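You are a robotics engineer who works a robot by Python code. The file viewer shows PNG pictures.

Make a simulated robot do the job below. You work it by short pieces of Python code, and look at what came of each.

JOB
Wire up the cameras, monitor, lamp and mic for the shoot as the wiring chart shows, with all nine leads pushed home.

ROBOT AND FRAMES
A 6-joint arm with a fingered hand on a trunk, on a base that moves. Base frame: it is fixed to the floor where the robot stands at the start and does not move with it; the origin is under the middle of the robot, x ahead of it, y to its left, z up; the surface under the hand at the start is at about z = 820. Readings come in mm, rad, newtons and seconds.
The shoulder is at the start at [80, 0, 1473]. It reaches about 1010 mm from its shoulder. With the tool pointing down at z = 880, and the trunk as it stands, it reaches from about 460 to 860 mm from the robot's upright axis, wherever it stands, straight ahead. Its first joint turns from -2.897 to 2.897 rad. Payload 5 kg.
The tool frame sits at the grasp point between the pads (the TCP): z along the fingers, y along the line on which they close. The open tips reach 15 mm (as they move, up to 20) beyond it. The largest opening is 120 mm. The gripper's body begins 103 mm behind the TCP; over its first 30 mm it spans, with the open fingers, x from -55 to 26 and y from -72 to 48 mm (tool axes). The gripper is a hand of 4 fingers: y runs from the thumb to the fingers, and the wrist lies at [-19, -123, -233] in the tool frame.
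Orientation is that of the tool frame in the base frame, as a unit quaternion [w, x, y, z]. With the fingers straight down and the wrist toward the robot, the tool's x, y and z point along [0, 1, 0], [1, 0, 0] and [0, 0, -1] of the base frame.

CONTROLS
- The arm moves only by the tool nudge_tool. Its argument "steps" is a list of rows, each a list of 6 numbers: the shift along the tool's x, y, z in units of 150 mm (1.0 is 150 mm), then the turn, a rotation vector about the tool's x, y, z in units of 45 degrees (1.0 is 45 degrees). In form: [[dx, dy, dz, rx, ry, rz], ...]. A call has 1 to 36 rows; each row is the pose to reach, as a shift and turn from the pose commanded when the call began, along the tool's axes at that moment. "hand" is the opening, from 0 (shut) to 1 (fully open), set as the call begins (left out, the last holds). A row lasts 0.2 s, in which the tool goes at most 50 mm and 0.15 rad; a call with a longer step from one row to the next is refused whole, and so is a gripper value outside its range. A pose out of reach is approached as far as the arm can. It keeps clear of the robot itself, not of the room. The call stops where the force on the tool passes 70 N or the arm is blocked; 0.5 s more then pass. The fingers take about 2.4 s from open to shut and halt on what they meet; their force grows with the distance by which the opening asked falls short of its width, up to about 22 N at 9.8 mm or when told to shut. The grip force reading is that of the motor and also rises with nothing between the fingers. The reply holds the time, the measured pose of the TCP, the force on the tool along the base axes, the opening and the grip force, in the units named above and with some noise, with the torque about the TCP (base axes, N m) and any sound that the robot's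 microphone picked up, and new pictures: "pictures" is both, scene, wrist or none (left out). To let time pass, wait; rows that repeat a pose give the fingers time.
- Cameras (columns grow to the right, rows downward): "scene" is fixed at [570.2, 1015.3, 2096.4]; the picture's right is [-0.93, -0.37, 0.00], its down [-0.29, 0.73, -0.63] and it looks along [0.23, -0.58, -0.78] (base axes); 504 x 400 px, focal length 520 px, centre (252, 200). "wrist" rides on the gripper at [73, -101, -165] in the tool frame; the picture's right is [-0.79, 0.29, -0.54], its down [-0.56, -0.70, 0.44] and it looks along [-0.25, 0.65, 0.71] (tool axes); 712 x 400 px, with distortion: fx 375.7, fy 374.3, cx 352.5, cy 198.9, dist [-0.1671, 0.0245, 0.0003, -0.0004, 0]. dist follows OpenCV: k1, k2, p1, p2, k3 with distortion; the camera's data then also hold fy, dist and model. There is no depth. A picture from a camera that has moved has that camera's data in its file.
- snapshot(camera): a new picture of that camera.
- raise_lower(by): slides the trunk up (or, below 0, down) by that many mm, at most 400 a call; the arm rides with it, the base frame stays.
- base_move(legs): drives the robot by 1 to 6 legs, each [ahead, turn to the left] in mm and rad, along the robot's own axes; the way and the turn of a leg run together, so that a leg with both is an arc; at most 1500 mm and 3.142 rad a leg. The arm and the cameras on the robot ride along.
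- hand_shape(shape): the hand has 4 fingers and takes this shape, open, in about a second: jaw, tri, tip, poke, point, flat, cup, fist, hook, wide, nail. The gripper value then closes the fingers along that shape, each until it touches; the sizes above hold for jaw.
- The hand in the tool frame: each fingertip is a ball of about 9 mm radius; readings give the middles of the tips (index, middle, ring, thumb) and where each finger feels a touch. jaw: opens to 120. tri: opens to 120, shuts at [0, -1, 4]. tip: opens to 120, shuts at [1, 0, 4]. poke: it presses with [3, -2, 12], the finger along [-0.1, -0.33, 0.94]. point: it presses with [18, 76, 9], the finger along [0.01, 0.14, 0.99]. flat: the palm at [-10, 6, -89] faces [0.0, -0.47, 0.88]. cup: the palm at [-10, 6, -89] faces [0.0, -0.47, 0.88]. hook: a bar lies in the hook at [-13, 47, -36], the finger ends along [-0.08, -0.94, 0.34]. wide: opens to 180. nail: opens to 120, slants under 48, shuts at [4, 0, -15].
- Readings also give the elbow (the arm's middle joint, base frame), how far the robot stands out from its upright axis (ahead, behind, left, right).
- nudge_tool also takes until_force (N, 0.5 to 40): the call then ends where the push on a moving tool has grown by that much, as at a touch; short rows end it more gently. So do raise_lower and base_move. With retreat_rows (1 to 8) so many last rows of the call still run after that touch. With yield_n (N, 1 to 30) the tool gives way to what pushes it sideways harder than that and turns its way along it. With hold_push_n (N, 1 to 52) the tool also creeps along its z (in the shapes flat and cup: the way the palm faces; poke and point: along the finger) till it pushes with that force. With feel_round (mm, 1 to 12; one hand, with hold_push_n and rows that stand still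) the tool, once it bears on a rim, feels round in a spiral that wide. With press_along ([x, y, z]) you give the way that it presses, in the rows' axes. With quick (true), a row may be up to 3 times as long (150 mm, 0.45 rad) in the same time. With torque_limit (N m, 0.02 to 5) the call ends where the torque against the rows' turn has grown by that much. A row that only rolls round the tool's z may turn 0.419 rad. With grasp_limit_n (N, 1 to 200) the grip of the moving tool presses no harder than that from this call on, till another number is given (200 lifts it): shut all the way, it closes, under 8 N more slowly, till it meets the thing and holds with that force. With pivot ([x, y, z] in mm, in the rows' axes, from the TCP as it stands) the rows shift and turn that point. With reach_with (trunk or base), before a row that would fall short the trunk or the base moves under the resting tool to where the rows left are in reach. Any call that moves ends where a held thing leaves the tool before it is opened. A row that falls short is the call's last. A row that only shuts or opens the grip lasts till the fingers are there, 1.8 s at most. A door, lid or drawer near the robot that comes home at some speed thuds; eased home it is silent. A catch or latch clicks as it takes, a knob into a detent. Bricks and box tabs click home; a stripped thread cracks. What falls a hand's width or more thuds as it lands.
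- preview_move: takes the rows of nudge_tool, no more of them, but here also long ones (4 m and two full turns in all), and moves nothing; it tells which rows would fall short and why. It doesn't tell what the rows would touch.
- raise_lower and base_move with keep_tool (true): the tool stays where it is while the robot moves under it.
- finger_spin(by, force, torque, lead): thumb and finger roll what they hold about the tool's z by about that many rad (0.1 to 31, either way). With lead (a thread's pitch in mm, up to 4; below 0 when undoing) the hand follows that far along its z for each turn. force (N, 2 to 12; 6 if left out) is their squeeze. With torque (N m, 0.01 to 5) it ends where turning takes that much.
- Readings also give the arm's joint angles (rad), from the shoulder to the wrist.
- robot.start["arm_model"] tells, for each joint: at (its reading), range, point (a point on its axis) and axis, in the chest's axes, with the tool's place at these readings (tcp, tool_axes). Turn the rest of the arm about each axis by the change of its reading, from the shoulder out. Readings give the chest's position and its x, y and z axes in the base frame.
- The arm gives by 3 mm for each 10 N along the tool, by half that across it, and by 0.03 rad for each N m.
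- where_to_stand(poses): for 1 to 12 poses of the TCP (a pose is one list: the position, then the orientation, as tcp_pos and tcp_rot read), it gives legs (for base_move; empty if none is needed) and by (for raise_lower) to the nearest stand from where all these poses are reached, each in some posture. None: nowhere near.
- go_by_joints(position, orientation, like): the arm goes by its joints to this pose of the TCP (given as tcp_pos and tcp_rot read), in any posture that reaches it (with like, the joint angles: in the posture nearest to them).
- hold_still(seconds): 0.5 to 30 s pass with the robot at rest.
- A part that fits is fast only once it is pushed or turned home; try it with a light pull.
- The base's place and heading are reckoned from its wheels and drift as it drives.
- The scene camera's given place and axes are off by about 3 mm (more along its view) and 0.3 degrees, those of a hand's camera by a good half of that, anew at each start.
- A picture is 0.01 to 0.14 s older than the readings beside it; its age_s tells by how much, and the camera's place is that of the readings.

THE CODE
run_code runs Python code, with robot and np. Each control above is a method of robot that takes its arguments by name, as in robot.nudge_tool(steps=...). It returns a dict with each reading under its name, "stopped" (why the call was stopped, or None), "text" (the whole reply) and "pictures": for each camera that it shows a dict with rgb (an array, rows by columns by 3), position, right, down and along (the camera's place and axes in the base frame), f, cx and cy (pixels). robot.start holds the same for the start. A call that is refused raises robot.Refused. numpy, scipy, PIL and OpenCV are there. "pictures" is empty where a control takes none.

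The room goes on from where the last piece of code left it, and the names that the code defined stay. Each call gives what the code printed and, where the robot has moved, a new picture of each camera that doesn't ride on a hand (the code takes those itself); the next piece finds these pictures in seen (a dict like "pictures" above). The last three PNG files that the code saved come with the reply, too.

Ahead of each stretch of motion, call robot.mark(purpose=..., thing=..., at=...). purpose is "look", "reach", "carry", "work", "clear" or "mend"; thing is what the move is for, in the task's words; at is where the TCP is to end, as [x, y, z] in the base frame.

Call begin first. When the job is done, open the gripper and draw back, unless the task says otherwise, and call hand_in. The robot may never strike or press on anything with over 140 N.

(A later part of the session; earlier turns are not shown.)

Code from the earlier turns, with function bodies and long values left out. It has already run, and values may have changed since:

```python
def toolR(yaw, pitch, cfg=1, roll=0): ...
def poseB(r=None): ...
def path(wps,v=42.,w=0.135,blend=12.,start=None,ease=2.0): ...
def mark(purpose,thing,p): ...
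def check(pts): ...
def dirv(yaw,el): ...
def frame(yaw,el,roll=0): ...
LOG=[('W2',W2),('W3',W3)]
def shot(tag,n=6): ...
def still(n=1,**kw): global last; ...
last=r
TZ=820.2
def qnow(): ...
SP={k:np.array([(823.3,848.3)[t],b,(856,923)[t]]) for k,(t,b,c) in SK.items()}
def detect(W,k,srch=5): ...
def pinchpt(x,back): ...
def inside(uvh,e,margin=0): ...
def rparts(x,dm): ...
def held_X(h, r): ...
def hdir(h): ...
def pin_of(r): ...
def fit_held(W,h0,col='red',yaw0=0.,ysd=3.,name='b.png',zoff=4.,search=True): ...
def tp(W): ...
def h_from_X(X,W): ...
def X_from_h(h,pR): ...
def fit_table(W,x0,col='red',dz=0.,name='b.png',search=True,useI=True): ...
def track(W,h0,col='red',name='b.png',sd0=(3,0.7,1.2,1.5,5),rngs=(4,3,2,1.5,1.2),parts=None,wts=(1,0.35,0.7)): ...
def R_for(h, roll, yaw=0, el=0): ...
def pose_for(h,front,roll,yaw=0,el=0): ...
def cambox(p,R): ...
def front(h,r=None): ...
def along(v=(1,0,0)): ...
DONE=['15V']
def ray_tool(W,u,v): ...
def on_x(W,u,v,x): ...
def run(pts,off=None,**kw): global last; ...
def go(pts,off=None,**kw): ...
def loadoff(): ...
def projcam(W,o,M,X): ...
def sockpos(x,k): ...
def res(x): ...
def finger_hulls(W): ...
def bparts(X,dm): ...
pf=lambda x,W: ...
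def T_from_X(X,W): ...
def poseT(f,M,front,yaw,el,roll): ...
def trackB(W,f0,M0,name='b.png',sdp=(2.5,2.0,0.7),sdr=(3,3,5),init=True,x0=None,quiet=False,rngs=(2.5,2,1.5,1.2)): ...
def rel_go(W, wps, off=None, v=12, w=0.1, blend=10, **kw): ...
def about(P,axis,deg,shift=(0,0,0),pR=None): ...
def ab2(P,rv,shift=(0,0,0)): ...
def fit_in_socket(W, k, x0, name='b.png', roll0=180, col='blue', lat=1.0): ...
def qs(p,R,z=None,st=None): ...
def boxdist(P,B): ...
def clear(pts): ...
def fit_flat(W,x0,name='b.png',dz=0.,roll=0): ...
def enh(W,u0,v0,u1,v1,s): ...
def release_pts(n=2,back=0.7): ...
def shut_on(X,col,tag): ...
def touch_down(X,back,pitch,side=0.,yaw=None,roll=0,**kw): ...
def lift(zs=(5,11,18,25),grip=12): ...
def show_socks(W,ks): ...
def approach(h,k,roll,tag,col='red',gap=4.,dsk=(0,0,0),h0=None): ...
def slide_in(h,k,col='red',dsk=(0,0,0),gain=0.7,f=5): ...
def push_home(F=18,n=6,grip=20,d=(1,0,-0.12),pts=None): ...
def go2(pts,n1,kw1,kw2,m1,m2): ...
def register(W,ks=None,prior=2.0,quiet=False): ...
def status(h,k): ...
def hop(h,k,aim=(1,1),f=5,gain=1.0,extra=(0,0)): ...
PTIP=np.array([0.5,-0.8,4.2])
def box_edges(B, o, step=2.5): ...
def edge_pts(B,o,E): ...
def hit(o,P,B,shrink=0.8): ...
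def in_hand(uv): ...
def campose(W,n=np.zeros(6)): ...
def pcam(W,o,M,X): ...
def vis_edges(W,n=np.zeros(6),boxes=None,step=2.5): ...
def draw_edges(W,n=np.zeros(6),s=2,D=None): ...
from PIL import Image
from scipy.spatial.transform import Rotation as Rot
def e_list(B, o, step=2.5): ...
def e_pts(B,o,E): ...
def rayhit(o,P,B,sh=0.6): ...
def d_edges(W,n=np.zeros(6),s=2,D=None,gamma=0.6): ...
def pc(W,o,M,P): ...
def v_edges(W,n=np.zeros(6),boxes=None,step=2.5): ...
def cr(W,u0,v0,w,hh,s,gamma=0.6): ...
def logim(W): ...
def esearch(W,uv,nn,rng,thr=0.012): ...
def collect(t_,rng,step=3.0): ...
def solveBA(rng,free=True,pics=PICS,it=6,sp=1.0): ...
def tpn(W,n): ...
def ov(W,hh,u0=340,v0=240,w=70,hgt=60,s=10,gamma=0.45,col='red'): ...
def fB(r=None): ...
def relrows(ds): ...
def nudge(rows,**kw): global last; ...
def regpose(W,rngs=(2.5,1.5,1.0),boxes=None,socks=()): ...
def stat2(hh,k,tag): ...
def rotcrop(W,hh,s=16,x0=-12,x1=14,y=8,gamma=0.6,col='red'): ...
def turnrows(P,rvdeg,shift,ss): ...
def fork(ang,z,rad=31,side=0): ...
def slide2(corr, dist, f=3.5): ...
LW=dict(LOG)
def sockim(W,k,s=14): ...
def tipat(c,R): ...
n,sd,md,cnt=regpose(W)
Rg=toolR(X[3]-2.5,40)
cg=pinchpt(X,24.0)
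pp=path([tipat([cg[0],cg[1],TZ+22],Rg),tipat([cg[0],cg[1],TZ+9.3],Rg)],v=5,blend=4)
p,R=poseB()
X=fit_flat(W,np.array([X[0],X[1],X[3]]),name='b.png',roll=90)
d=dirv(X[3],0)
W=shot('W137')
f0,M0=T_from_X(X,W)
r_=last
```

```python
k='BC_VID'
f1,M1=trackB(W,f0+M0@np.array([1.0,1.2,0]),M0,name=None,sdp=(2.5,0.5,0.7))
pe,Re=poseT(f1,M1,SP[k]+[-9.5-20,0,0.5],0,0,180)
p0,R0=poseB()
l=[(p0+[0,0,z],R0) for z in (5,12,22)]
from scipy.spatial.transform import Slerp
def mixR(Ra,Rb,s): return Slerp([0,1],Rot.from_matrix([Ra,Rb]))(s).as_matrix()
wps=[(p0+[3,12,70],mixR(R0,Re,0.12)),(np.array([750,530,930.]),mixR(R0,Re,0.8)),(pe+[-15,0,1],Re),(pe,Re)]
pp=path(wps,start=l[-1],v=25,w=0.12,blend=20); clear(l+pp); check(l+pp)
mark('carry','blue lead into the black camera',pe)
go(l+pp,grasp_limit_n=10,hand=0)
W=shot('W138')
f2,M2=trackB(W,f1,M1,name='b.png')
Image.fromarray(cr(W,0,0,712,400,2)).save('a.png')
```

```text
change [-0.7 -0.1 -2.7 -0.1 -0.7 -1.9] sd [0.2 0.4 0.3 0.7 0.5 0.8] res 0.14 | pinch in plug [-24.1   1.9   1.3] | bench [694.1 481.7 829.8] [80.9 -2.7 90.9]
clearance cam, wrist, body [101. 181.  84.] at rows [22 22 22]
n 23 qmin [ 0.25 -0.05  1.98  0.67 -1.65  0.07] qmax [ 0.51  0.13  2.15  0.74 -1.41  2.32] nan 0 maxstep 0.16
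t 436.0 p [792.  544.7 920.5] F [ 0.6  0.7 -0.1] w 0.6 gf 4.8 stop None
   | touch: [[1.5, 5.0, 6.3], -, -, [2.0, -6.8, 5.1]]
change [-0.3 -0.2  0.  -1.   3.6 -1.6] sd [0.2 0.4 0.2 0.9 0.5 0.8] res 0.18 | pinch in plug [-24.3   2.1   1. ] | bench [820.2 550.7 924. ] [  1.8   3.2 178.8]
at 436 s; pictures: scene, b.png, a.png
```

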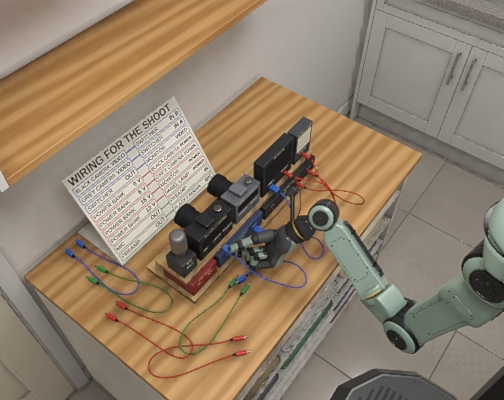

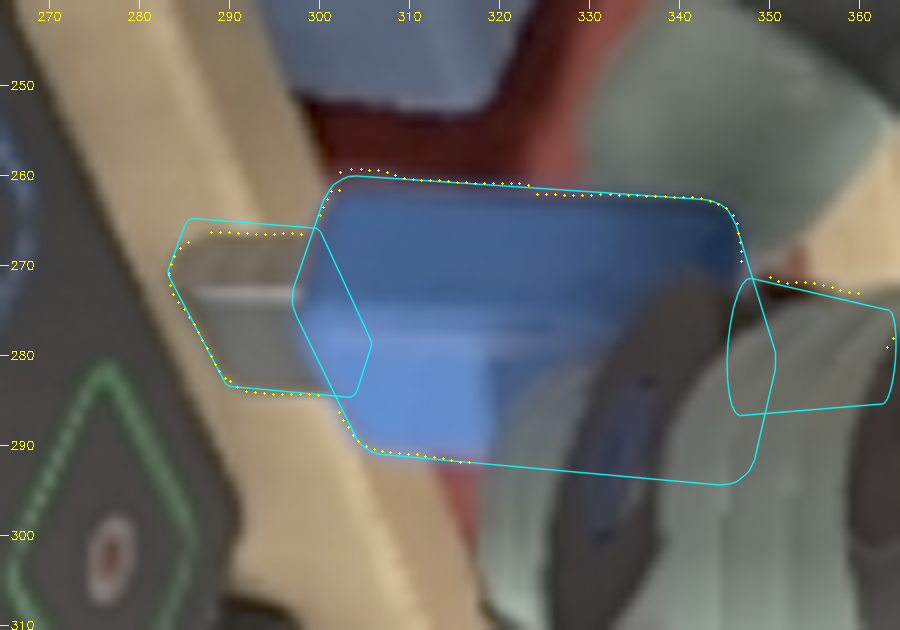

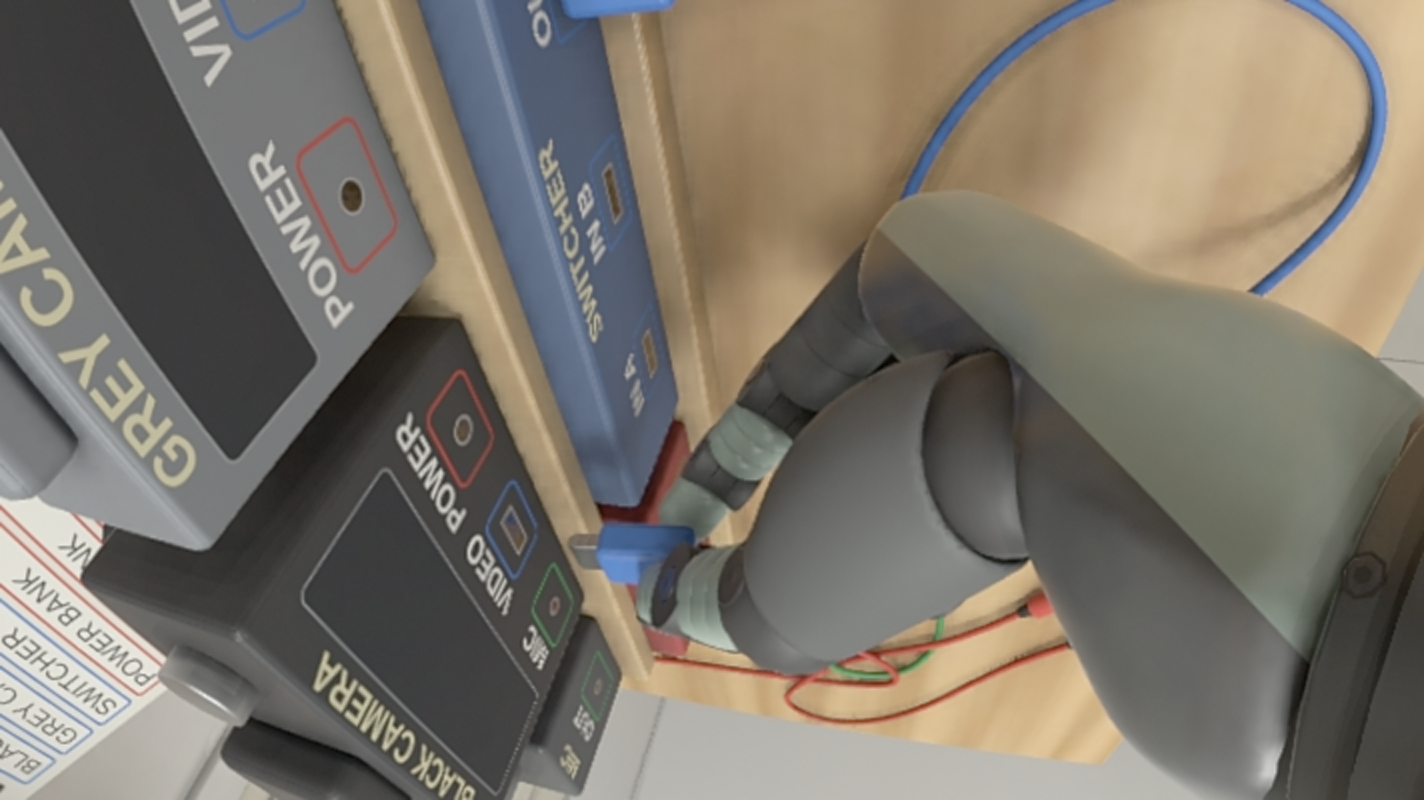

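```python
def socks_in(W,ks=None,minscore=0.7):
    out=[]
    for k_ in (ks or SP):
        if k_ in DONE: continue
        try: d=detect(W,k_)
        except Exception: d=None
        if d and d['score']>minscore and d['cos']>0.2 and not in_hand(d['uv'][None])[0]: out.append((k_,d['uv']))
    return out
def regs(W,boxes=('shelf','base'),ks=None):
    so=socks_in(W,ks); n,sd,md,cnt=regpose(W,boxes=list(boxes),socks=so)
    o,M=campose(W,n); print('reg',np.round(n,1),'sd',np.round(sd[:3],2),round(md,2),cnt,[(k_,np.round(pc(W,o,M,SP[k_][None])[0]-uv,2).tolist()) for k_,uv in so])
    return n
n=regs(W)
def XB(f,M,W,n):
    p,R=tpn(W,n); Mb=R@M; return p+R@f,Mb
def angs(Mb):
    yaw=np.degrees(np.arctan2(Mb[1,0],Mb[0,0])); el=np.degrees(np.arcsin(Mb[2,0])); F0=frame(yaw,el,0); roll=np.degrees(np.arctan2(F0[:,2]@Mb[:,1],F0[:,1]@Mb[:,1])); return np.array([yaw,el,roll%360])
F,Mb=XB(f2,M2,W,n); print(np.round(F-SP[k],1),np.round(angs(Mb),1))
pe,Re=poseT(f2,M2,SP[k]+[-9.5-8,0,0],0,0,180)
pn,Rn=tpn(W,n)
def relpose_rows(pn,Rn,pe,Re,ss):
    rv=Rot.from_matrix(Rn.T@Re).as_rotvec()/(np.pi/4); dp=Rn.T@(pe-pn)/150
    return [list(map(float,np.r_[dp*s,rv*s])) for s in ss]
nudge(relpose_rows(pn,Rn,pe,Re,(.25,.55,.8,1,1)),hand=0,grasp_limit_n=15)
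W=shot('W139'); n=regs(W)
f3,M3=trackB(W,f2,M2,name='b.png')
F,Mb=XB(f3,M3,W,n); print(np.round(F-SP[k],1),np.round(angs(Mb),1))
Image.fromarray(cr(W,230,210,150,110,8)).save('a.png')
```

```text
reg [ 0.   1.6 -0.1 -0.4  1.1  1.5] sd [0.14 0.13 0.16] 0.17 10 [('IN_A', [-0.01, -0.01]), ('IN_B', [0.03, 0.16]), ('BC_MIC', [0.04, -0.18]), ('BC_VID', [-0.04, 0.06]), ('GC_PWR', [-0.0, -0.03])]
[-28.9   3.9   0. ] [  1.9   3.2 178.8]
t 437.2 p [803.5 539.4 921.9] F [-0.5 -0.2  0.2] w 0.7 gf 6.6 stop None
   | touch: [[0.2, 5.3, 4.9], -, -, [0.2, -7.2, 4.6]]
reg [-0.3  2.3  0.6 -0.9  0.3  1.4] sd [0.16 0.14 0.19] 0.09 6 [('IN_B', [-0.01, 0.0]), ('BC_VID', [-0.03, -0.0]), ('GC_PWR', [0.04, 0.04])]
change [-0.5 -0.   0.3 -1.8  1.2 -0.5] sd [0.3 0.6 0.4 1.3 0.7 1. ] res 0.23 | pinch in plug [-24.1   1.6   1.4] | bench [831.4 544.7 924.1] [  0.3   1.4 178.2]
[-18.   -1.4   0.9] [  0.4   1.4 178.1]
at 437 s; pictures: scene, b.png, a.png
```

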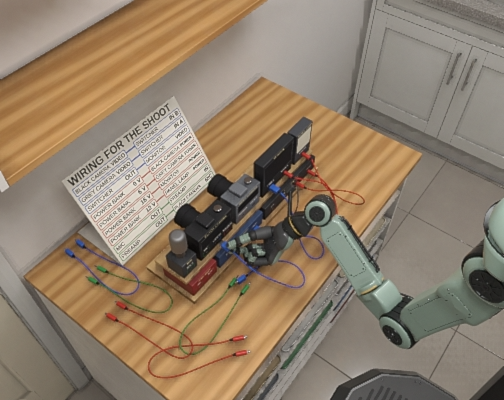

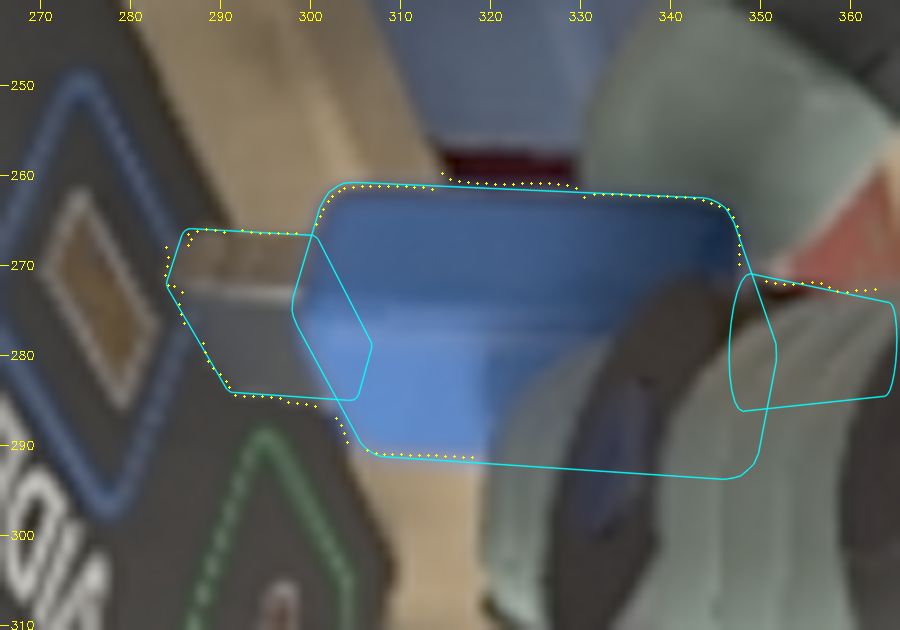

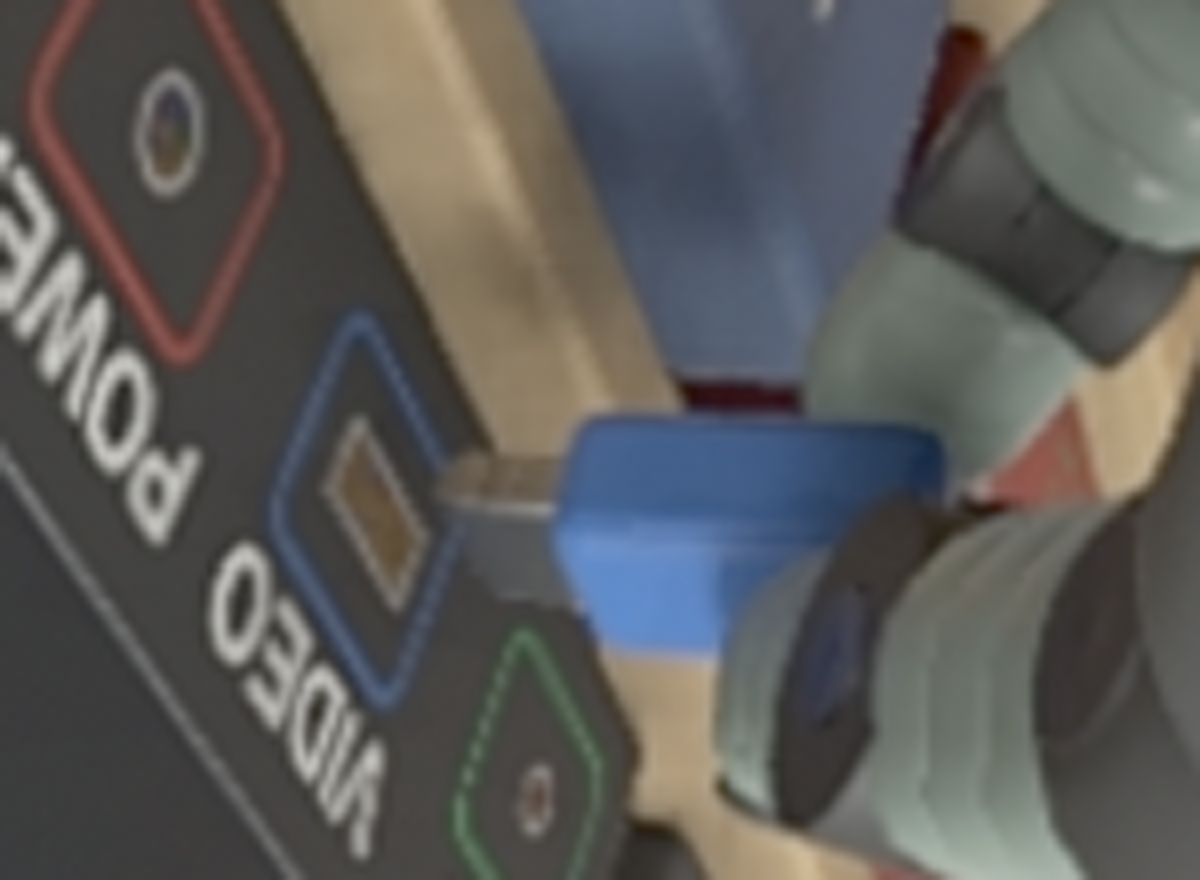

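```python
D0=list(DONE); DONE[:]=[]
fa,Ma=trackB(LW['W73'],f0,M0,name=None,quiet=True)
for t_ in ('W74','W76','W77','W78','W79','W80','W81','W82','W83','W85'):
    Wk=LW[t_]
    fa,Ma=trackB(Wk,fa,Ma,name=None,sdr=(3,3,10))
    if t_=='W74': continue
    nk=regs(Wk,boxes=('shelf','base','mon','bank'),ks=['MON_PWR','9V','5V','GC_VID','GC_PWR'] + (['MON_VID'] if t_=='W76' else []))
    F,Mb=XB(fa,Ma,Wk,nk); print(t_,'   tip-sock',np.round(F+9.5*Mb[:,0]-SP['MON_VID'],1),np.round(angs(Mb),1))
DONE[:]=D0
```

```text
change [ 0.3 -0.3 -0.1  0.4  0.1  0.5] sd [0.3 0.5 0.3 0.8 0.6 0.9] res 0.11 | pinch in plug [-22.4   7.5  -2.3] | bench [617.3 344.4 850.2] [110.9  -1.7  92. ]
change [ 0.2  0.1 -0.   3.  -2.3  0.8] sd [0.2 0.3 0.2 1.5 0.7 1. ] res 0.14 | pinch in plug [-22.6   6.8  -2. ] | bench [812.1 308.1 924.9] [   2.7    2.  -177.3]
reg [ 0.5  0.5 -0.9 -2.2 -0.2  0.5] sd [0.06 0.11 0.09] 0.17 174 [('MON_PWR', [0.08, 0.11]), ('GC_VID', [-0.31, 0.01]), ('MON_VID', [-0.09, 0.21])]
W76    tip-sock [-26.8   5.8   0.6] [  2.7   2.1 182.6]
change [-0.5  0.   0.1 -4.3  4.6 -0.3] sd [0.2 0.3 0.2 1.1 0.8 1. ] res 0.14 | pinch in plug [-22.1   6.3  -1.5] | bench [836.9 305.9 920.8] [  1.3   3.4 178. ]
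reg [-0.8 -0.5  2.4 -2.  -9.5  3.9] sd [0.13 0.16 0.21] 0.17 104 [('MON_PWR', [-0.45, -1.23])]
W77    tip-sock [-3.3  2.5  0.3] [  1.6   3.9 177.9]
change [ 0.2  2.7  0.1 -2.6  4.8 -3. ] sd [0.2 0.6 0.4 1.1 0.8 1.1] res 0.13 | pinch in plug [-20.6   4.9  -0.3] | bench [843.1 305.  921.1] [  4.5   7.7 176.2]
reg [-0.7 -0.3  0.4 -1.5  0.9  2.6] sd [0.14 0.2  0.26] 0.1 85 [('MON_PWR', [-0.1, 0.1])]
W78    tip-sock [ 3.   2.4 -1.1] [  4.6   7.6 176.1]
change [-0.9  0.   0.1 -0.7  0.5 -1.4] sd [0.2 0.5 0.3 1.5 0.7 1.1] res 0.13 | pinch in plug [-19.9   4.7  -0.7] | bench [842.1 306.4 922.5] [  5.8  -2.  176.7]
reg [-0.3 -0.4 -1.  -0.4 -0.3  1.3] sd [0.25 0.31 0.49] 0.1 88 []
W79    tip-sock [ 2.4  3.7 -2.7] [  5.9  -2.  176.6]
change [-1.1 -3.8 -0.1 -0.6  0.3 -2.6] sd [0.4 0.5 0.3 1.1 0.9 1.6] res 0.11 | pinch in plug [-22.1   5.   -0.3] | bench [847.5 305.4 922.5] [ 11.4   3.5 178.3]
reg [-0.6 -0.2 -0.6 -0.8  0.3  1.8] sd [0.24 0.38 0.48] 0.12 69 []
W80    tip-sock [ 7.3  3.9 -1.4] [ 11.5   3.4 178.2]
change [ -1.3   0.5   0.1  -0.6   0.5 -10.3] sd [0.8 0.7 0.4 1.7 1.3 2. ] res 0.12 | pinch in plug [-21.3   4.4  -0.3] | bench [848.2 305.8 921.1] [ 16.9  -2.2 178.9]
reg [-0.2  0.7 -0.3 -0.8 -0.5  2. ] sd [0.24 0.37 0.5 ] 0.12 74 []
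W81    tip-sock [ 8.2  6.1 -3.4] [ 17.   -2.2 178.9]
change [-3.6 -0.   0.   2.4  1.7  9.2] sd [0.3 0.3 0.2 1.6 0.8 1.3] res 0.13 | pinch in plug [-17.7   4.4  -0.3] | bench [845.2 304.8 922.7] [   2.5   -0.8 -178.7]
reg [-0.4  0.8 -0.3 -0.6 -0.6  1.2] sd [0.2  0.27 0.32] 0.09 85 [('MON_PWR', [-0.07, 0.08])]
W82    tip-sock [ 5.4  2.8 -1.6] [  2.6  -0.8 181.3]
change [-1.5  0.3  0.   1.3  2.1 -0.4] sd [0.2 0.4 0.2 1.7 1.1 1.3] res 0.21 | pinch in plug [-17.    3.7   0.4] | bench [845.5 304.7 922.8] [   2.8    1.1 -177.3]
reg [-0.7  0.4 -0.6 -0.6 -0.6  1.7] sd [0.2  0.27 0.32] 0.11 83 [('MON_PWR', [-0.16, 0.12])]
W83    tip-sock [ 5.4  2.4 -1.4] [  2.9   1.1 182.6]
change [ 1.1 -0.2  0.   0.  -2.3  0.1] sd [0.2 0.3 0.2 0.9 0.8 1.1] res 0.17 | pinch in plug [-17.9   4.3  -0.3] | bench [844.9 303.8 921.8] [   2.7   -1.  -177.5]
reg [ 0.   1.3  0.6 -1.3 -0.8  3.2] sd [0.2  0.27 0.32] 0.1 84 [('MON_PWR', [-0.07, 0.13])]
W85    tip-sock [ 5.5  2.5 -1.6] [  2.9  -1.  182.4]
at 437 s; pictures: none, as the robot has not moved
```

```python
pn,Rn=tpn(W,n); F,Mb=XB(f3,M3,W,n); tip=F+9.5*Mb[:,0]
Q=Rot.from_rotvec(np.radians([1.5,1.0,0])).as_matrix()
def rows_to(pn,Rn,plist):
    return [list(map(float,np.r_[Rn.T@(p-pn)/150,Rot.from_matrix(Rn.T@R).as_rotvec()/(np.pi/4)])) for p,R in plist]
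pl=[]
for da,s in ((3,.6),(6,1),(9,1),(11.5,1),(14,1)):
    Qs=mixR(np.eye(3),Q,s); pl.append((tip+Qs@(pn-tip)+[da,0.3*s,-0.4*s],Qs@Rn))
mark('work','blue lead into the black camera',pl[-1][0])
nudge(rows_to(pn,Rn,pl),until_force=3)
W=shot('W140'); n=regs(W,ks=['GC_PWR','BC_PWR','IN_B','IN_A','BC_MIC'])
f4,M4=trackB(W,f3,M3,name='b.png',sdr=(3,3,8))
F,Mb=XB(f4,M4,W,n); print('tip',np.round(F+9.5*Mb[:,0]-SP[k],1),np.round(angs(Mb),1),fB())
Image.fromarray(cr(W,250,210,150,110,8)).save('a.png')
```

```text
t 438.8 p [814.1 544.9 922. ] F [ 0.1  0.9 -0.4] w 1.1 gf 10.1 stop stopped in row 5: the force on the tool changed by as much as was asked; the commanded pose now lies on the row's line, as far along as the tool got
   | touch: [[1.1, 4.5, 6.0], -, -, [0.7, -7.4, 3.4]]
   | stopped in row 5: the force on the tool changed by as much as was asked; the commanded pose now lies on the row's line, as far along as the tool got
reg [-0.5 -0.1 -0.1  0.6  0.2  1. ] sd [0.25 0.22 0.33] 0.14 6 [('GC_PWR', [0.03, -0.02]), ('IN_B', [-0.02, -0.07]), ('IN_A', [-0.01, 0.15])]
change [-0.3  0.5  0.1 -0.1 -0.1  1.6] sd [0.2 0.6 0.4 0.7 0.5 0.8] res 0.12 | pinch in plug [-23.8   1.6   1.5] | bench [841.8 549.  923.7] [ -1.2   0.3 179.5]
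tip [ 1.6  0.3 -0.2] [ -1.2   0.3 179.5] [ 0.073  0.851 -0.4  ]
at 439 s; pictures: scene, b.png, a.png
```

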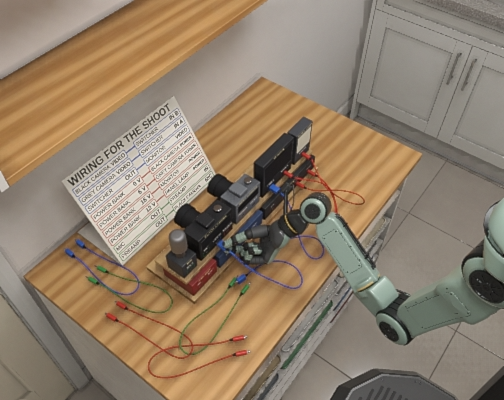

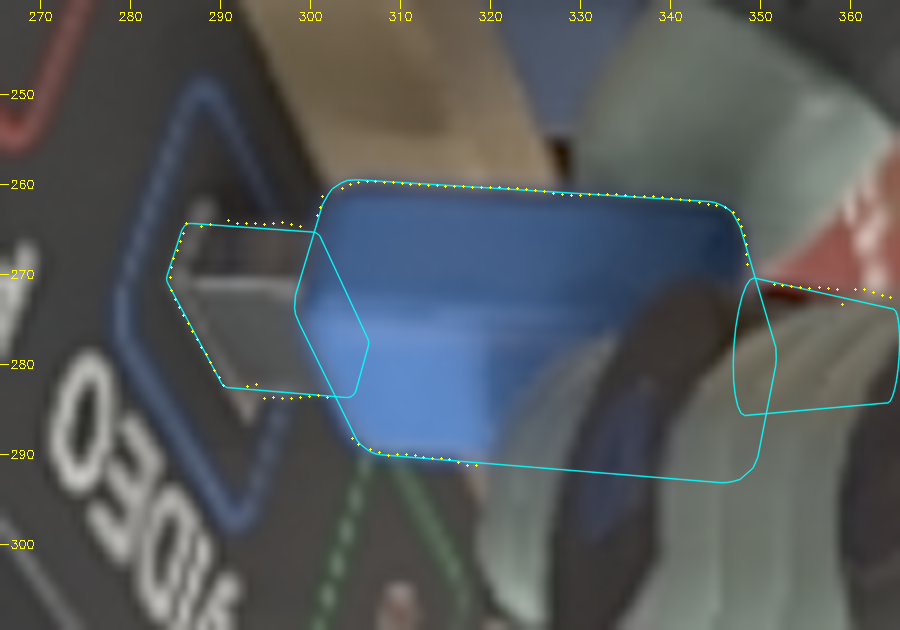

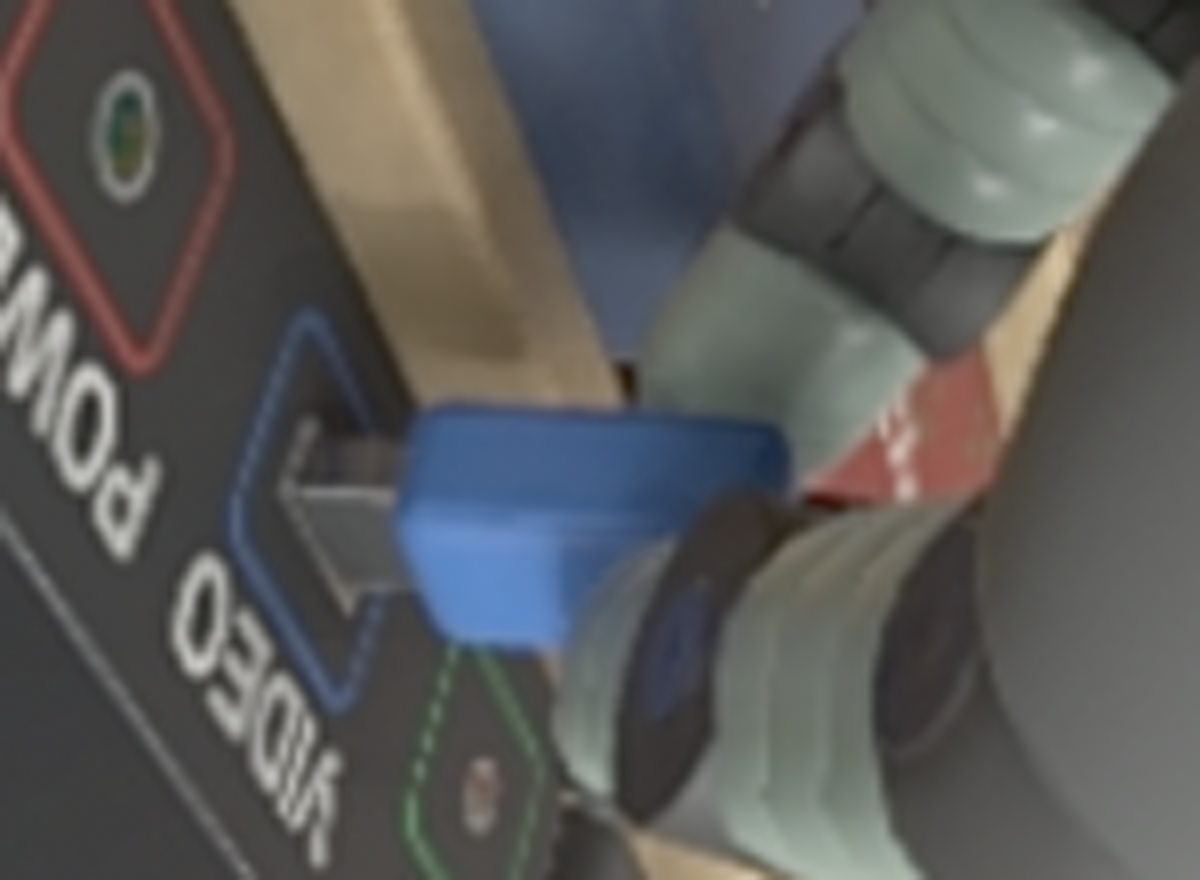

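```python
nudge(relrows([[1.5,0.1,0],[3,0.2,0],[3,0.2,0],[3,0.2,0],[3,0.2,0]]),hold_push_n=15,press_along=along(),grasp_limit_n=22,hand=0)
W=shot('W141'); n=regs(W,ks=['GC_PWR','BC_PWR','IN_B','IN_A','BC_MIC'])
f5,M5=trackB(W,f4,M4,name='b.png',sdr=(3,3,8))
F,Mb=XB(f5,M5,W,n); print('tip',np.round(F+9.5*Mb[:,0]-SP[k],1),np.round(angs(Mb),1),fB())
Image.fromarray(cr(W,250,210,150,110,8)).save('a.png')
```

```text
t 440.0 p [819.3 541.  921. ] F [-11.8  -2.1  -2.8] w 0.0 gf 22.2 stop None
   | mean force: [-9.78, 1.8, -1.91]
   | touch: [[2.2, 7.2, 6.0], -, -, [-1.5, -5.3, 4.5]]
reg [-1.7  2.8  0.4 -1.   0.4  1.1] sd [0.59 0.46 0.73] 0.18 2 [('GC_PWR', [0.03, 0.04])]
change [-2.2  0.9  0.3  1.9  2.3 -2.5] sd [0.4 1.3 0.8 1.  1.  1.4] res 0.16 | pinch in plug [-22.8   0.3   3. ] | bench [844.7 545.2 923.3] [   1.4    2.3 -178.5]
tip [ 3.3 -0.1  0.3] [  1.5   2.3 181.4] [-9.903 -0.905 -1.91 ]
at 440 s; pictures: scene, b.png, a.png
```

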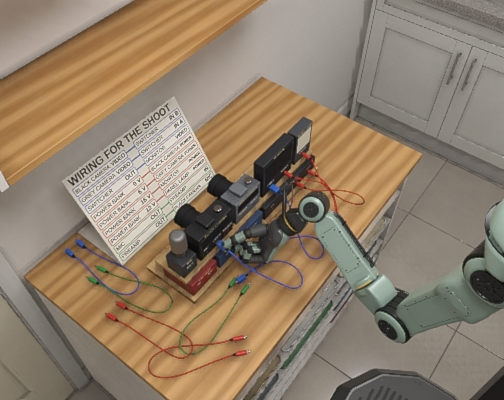

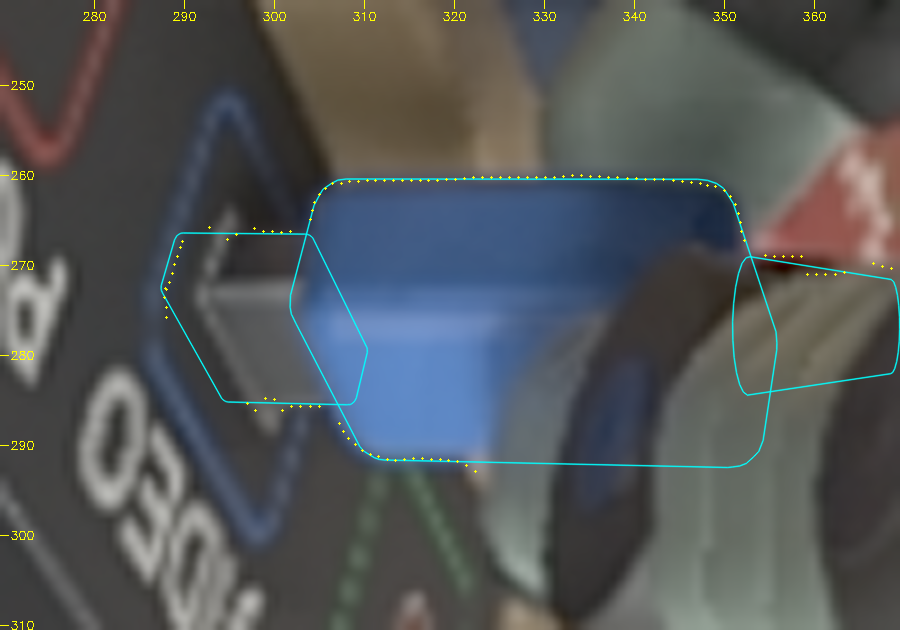

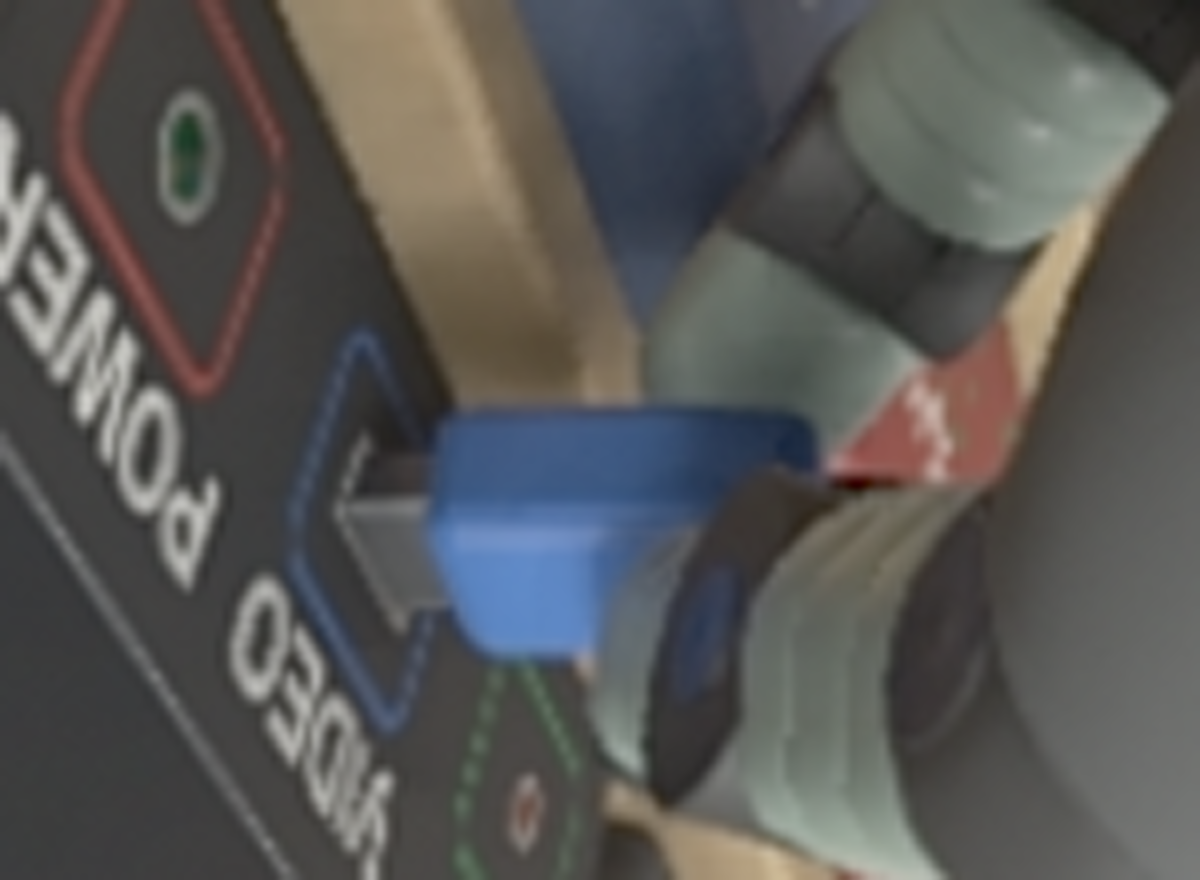

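```python
nudge(relrows([[0.8,0,0],[1.5,0,0],[1.5,0,0],[1.5,0,0],[1.5,0,0]]),hold_push_n=21,press_along=along())
W=shot('W142'); n=regs(W,ks=['GC_PWR','BC_PWR','IN_B','IN_A','BC_MIC'])
f6,M6=trackB(W,f5,M5,name='b.png',sdr=(3,3,8))
F,Mb=XB(f6,M6,W,n); print('tip',np.round(F+9.5*Mb[:,0]-SP[k],1),np.round(angs(Mb),1),fB())
Image.fromarray(cr(W,250,210,150,110,8)).save('a.png')
```

```text
t 441.4 p [820.7 541.8 921.4] F [-17.6  -2.   -3.2] w 0.0 gf 22.1 stop None
   | mean force: [-17.42, 2.62, -2.63]
   | touch: [[0.5, 7.9, 5.7], -, -, [-3.5, -2.3, 3.0]]
Traceback (most recent call last):
  File "code247", line 3, in <module>
    W=shot('W142'); n=regs(W,ks=['GC_PWR','BC_PWR','IN_B','IN_A','BC_MIC'])
                      ~~~~^^^^^^^^^^^^^^^^^^^^^^^^^^^^^^^^^^^^^^^^^^^^^^^^^
  File "code243", line 11, in regs
    so=socks_in(W,ks); n,sd,md,cnt=regpose(W,boxes=list(boxes),socks=so)
                                   ~~~~~~~^^^^^^^^^^^^^^^^^^^^^^^^^^^^^^
  File "code210", line 29, in regpose
    r0=rr(n); J=np.array([(rr(n+1e-3*np.eye(6)[c])-r0)/1e-3 for c in range(6)]).T
  File "code210", line 27, in rr
    return np.concatenate(r)
           ~~~~~~~~~~~~~~^^^
ValueError: need at least one array to concatenate
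at 441 s; pictures: scene
```

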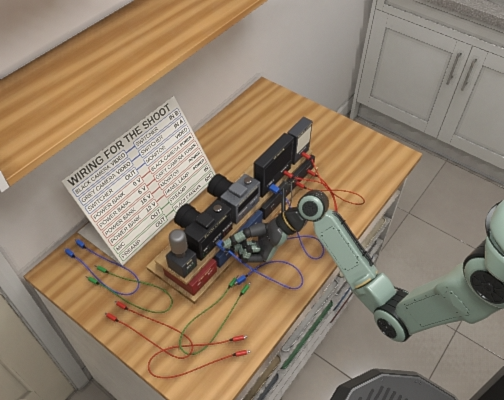

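```python
f6,M6=trackB(W,f5,M5,name='b.png',sdr=(3,3,8))
F,Mb=XB(f6,M6,W,np.zeros(6)); print('tip',np.round(F+9.5*Mb[:,0]-SP[k],1),np.round(angs(Mb),1),fB(), np.round(np.array(last['fingertips'])[[0,3]],1))
Image.fromarray(np.vstack([cr(dict(LOG)['W141'],265,240,120,70,9),cr(W,265,240,120,70,9)])).save('a.png')
```

```text
change [-2.8  0.2  0.2 -0.2  1.8 -0.6] sd [0.3 0.6 0.4 0.8 0.8 1.1] res 0.18 | pinch in plug [-20.8  -0.2   3.9] | bench [843.  546.1 924.1] [   2.1    3.9 -178.7]
tip [ 3.4 -2.1  0.9] [  2.1   3.9 181.3] [-17.481  -2.176  -2.63 ] [[ 2.4 13.2  7. ]
 [-4.5 -9.7  1.6]]
at 441 s; pictures: b.png, a.png
```

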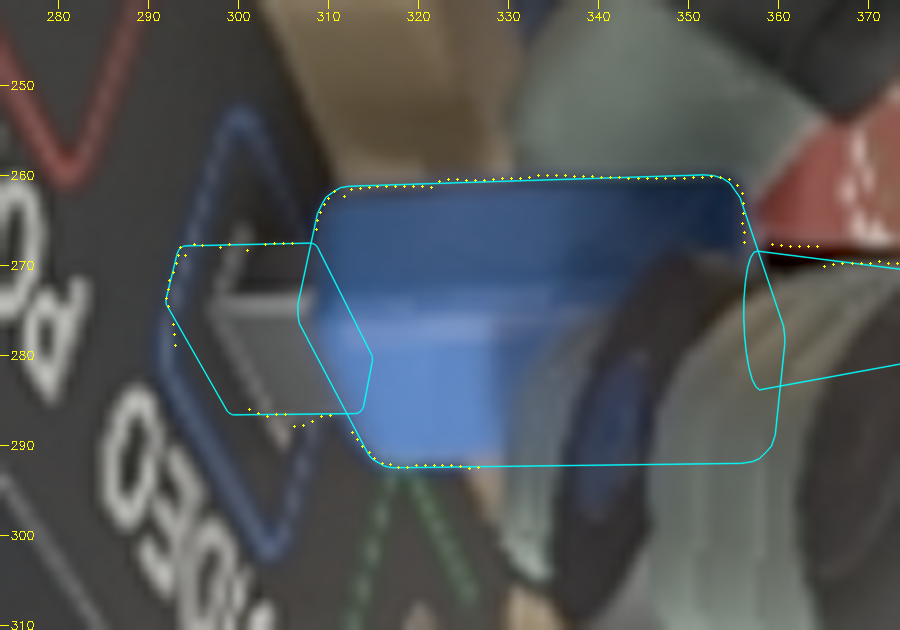

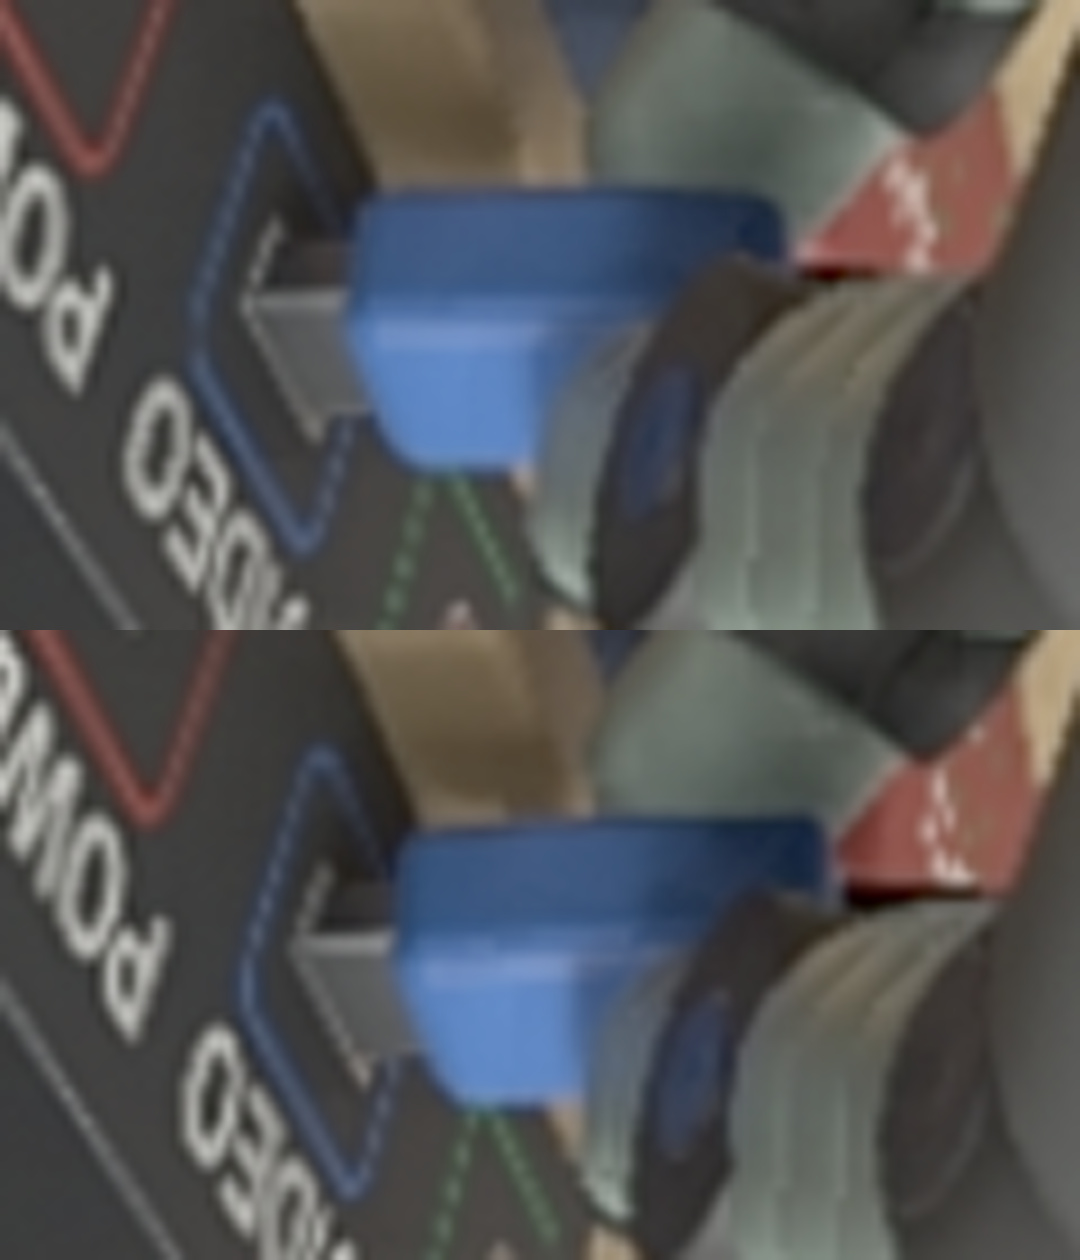

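```python
p,R=poseB(); P=p+R@np.array([-1,2,4.])
nudge(turnrows(P,np.array([0,7,0]),(0,0.8,1.8),(.2,.45,.7,.9,1,1)),hold_push_n=19,press_along=along())
W=shot('W143')
f7,M7=trackB(W,f6,M6,name='b.png',sdr=(4,8,8))
F,Mb=XB(f7,M7,W,np.zeros(6)); print('tip',np.round(F+9.5*Mb[:,0]-SP[k],1),np.round(angs(Mb),1),fB(), np.round(np.array(last['fingertips'])[[0,3]],1))
Image.fromarray(cr(W,250,210,150,110,8)).save('a.png')
```

```text
t 442.7 p [821.9 541.  922.9] F [-17.1  -2.9  -2.7] w 0.0 gf 22.4 stop None
   | touch: [[1.7, 8.1, 4.9], -, -, [-4.2, -3.4, 3.8]]
change [-0.7  0.   0.6 -0.7  4.5  0. ] sd [0.3 0.7 0.5 1.  0.8 0.9] res 0.24 | pinch in plug [-20.9  -0.7   3.3] | bench [843.4 545.2 923.9] [   1.9    1.4 -179.3]
tip [ 3.8 -2.9  0.3] [  1.9   1.4 180.7] [-17.144  -2.934  -2.7  ] [[ 2.4 13.2  7. ]
 [-6.4 -9.4  1. ]]
at 443 s; pictures: scene, b.png, a.png
```

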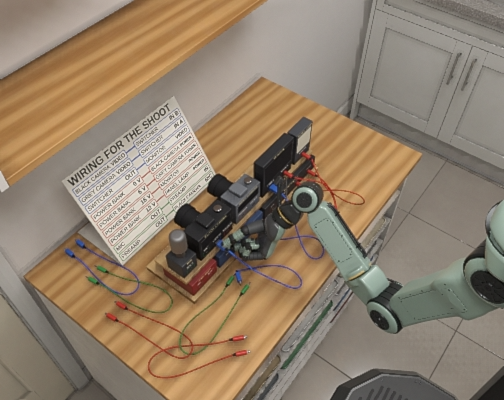

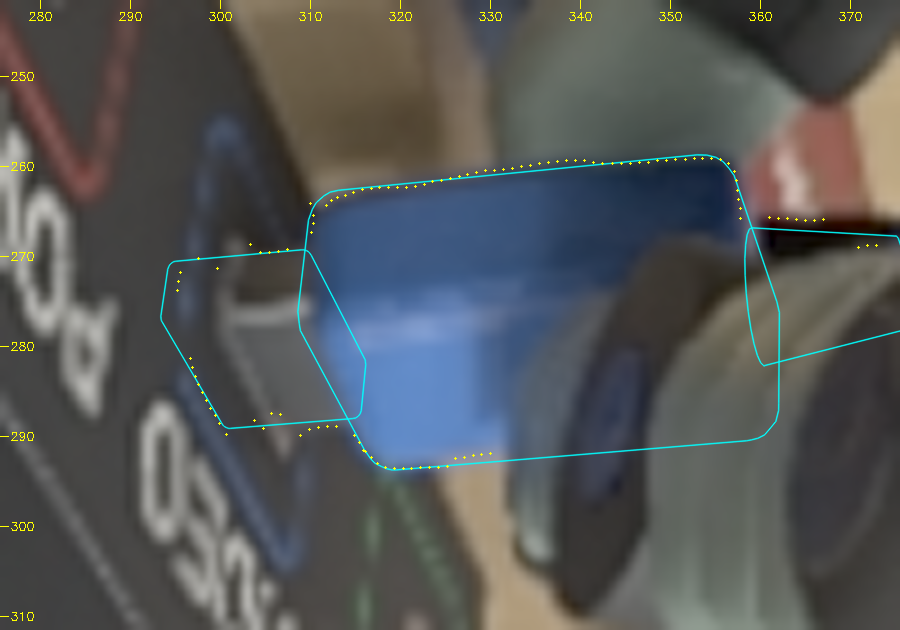

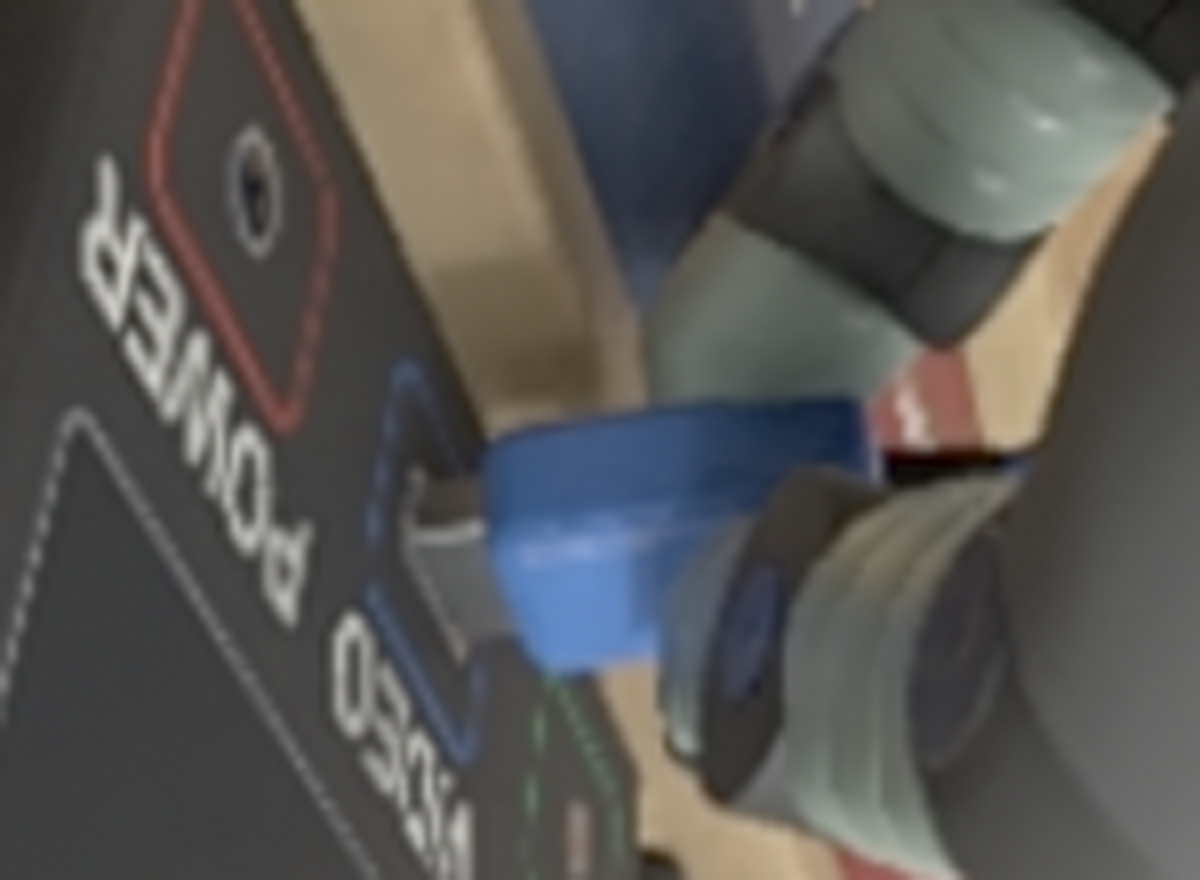

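```python
for t_ in ('W85','W86','W87','W88'):
    p,R=tp(LW[t_]); ft=np.array(LW[t_]['r']['fingertips'])[[0,3]]
    print(t_,np.round(p-SP['MON_VID'],1),np.round(R,2).tolist(),np.round(p+ft@R.T-SP['MON_VID'],1).tolist(),np.round(fB(LW[t_]['r']),1))
p,R=tp(W); ft=np.array(last['fingertips'])[[0,3]]
print('now',np.round(p-SP[k],1),np.round(R,2).tolist(),np.round(p+ft@R.T-SP[k],1).tolist())
p,R=tp(dict(LOG)['W140']); print('W140',np.round(p-SP[k],1),np.round(R,2).tolist())
print(len(socks_in(W,['GC_PWR','BC_PWR','IN_B','IN_A','BC_MIC'],0.5)))
for k_ in ['GC_PWR','BC_PWR','IN_B','IN_A']:
    d=detect(W,k_); print(k_,d and (np.round(d['d'],1),round(float(d['score']),2),round(float(d['cos']),2)))
Image.fromarray(d_edges(W)).save('a.png')
```

```text
W85 [-22.8  -8.8  -0.6] [[0.66, -0.26, 0.71], [-0.72, 0.06, 0.69], [-0.22, -0.96, -0.15]] [[-20.5, -6.0, -13.6], [-22.3, -3.2, 12.0]] [-7.4 -3.  -2.4]
W86 [-37.5  -1.   -2.3] [[0.68, -0.13, 0.72], [-0.72, 0.05, 0.69], [-0.13, -0.99, -0.06]] [[-35.5, 3.3, -23.1], [-31.9, 1.0, 18.7]] [-0.6 -0.2  0.3]
W87 [-38.4  -7.   -1. ] [[0.68, -0.13, 0.72], [-0.72, 0.05, 0.69], [-0.13, -0.99, -0.06]] [[-34.2, -3.8, -12.4], [-32.8, -4.8, 12.6]] [-0.6 -0.1 -0.2]
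W88 [-29.5  -8.2  -0.8] [[0.68, -0.13, 0.72], [-0.72, 0.06, 0.69], [-0.13, -0.99, -0.06]] [[-25.2, -5.2, -13.6], [-27.5, -5.1, 11.4]] [-11.5  -1.9   0.2]
now [-27.2  -7.5  -0.9] [[0.69, -0.24, 0.68], [-0.69, 0.03, 0.72], [-0.19, -0.97, -0.15]] [[-24.0, -3.7, -15.2], [-28.7, -2.6, 9.3]]
W140 [-35.1  -3.6  -1.8] [[0.71, -0.11, 0.69], [-0.69, 0.03, 0.72], [-0.1, -0.99, -0.06]]
1
GC_PWR (array([ 0. , -1.3, -0.9]), 0.71, 0.44)
Traceback (most recent call last):
  File "code250", line 10, in <module>
    d=detect(W,k_); print(k_,d and (np.round(d['d'],1),round(float(d['score']),2),round(float(d['cos']),2)))
  File "code82", line 23, in detect
    P=im[i:i+H,j:j+Wd]*mk; sc[i,j]=(P*P[::-1,::-1]).sum()/((P*P).sum()+1e-6)
      ~~~~~~~~~~~~~~~~^~~
ValueError: operands could not be broadcast together with shapes (92,127,3) (92,128,1)
at 443 s; pictures: none, as the robot has not moved
```

```python
R87=tp(LW['W87'])[1]
nudge(relrows([[-2.5,0,0],[-4,0,0],[-4,0,0]]),hold_push_n=3,press_along=along())
mark('work','blue lead into the black camera',SP[k]+[-39.5,-5.5,-1])
p,R=poseB(); pt=SP[k]+[-39.3,-6.0,-1.2]
go([(p,R),(p+0.3*(pt-p),mixR(R,R87,.3)),(p+0.75*(pt-p),mixR(R,R87,.75)),(pt,R87)],off=loadoff(),hand=19/120)
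W=shot('W144')
x=fit_in_socket(W,k,np.array([5.2,0,0,0,0,0.]),name='b.png'); print(x)
p,R=tp(W); print(np.round(p-SP[k],1),np.round(p+np.array(last['fingertips'])[[0,3]]@R.T-SP[k],1))
Image.fromarray(np.hstack([cr(W,250,210,130,110,6),cr(LW['W86'],250,210,130,110,6)])).save('a.png')
```

```text
t 443.5 p [820.5 542.3 923.3] F [-4.9 -1.8 -1.5] w 0.0 gf 22.1 stop None
   | touch: [[1.9, 7.8, 6.3], -, -, [-3.0, -2.7, 3.9]]
t 444.8 p [808.2 543.7 922.7] F [1.  0.6 0. ] w 20.0 gf 0.1 stop None
Traceback (most recent call last):
  File "code251", line 8, in <module>
    x=fit_in_socket(W,k,np.array([5.2,0,0,0,0,0.]),name='b.png'); print(x)
  File "code139", line 16, in fit_in_socket
    _,x,e,D,sd=best; print('out,db,dz,yaw,el,roll',x.round(1),'sd',sd.round(1),round(e,2)); showfit(W,pf(x,W),D,name,s=9)
    ^^^^^^^^^^
TypeError: cannot unpack non-iterable NoneType object
at 445 s; pictures: scene
```

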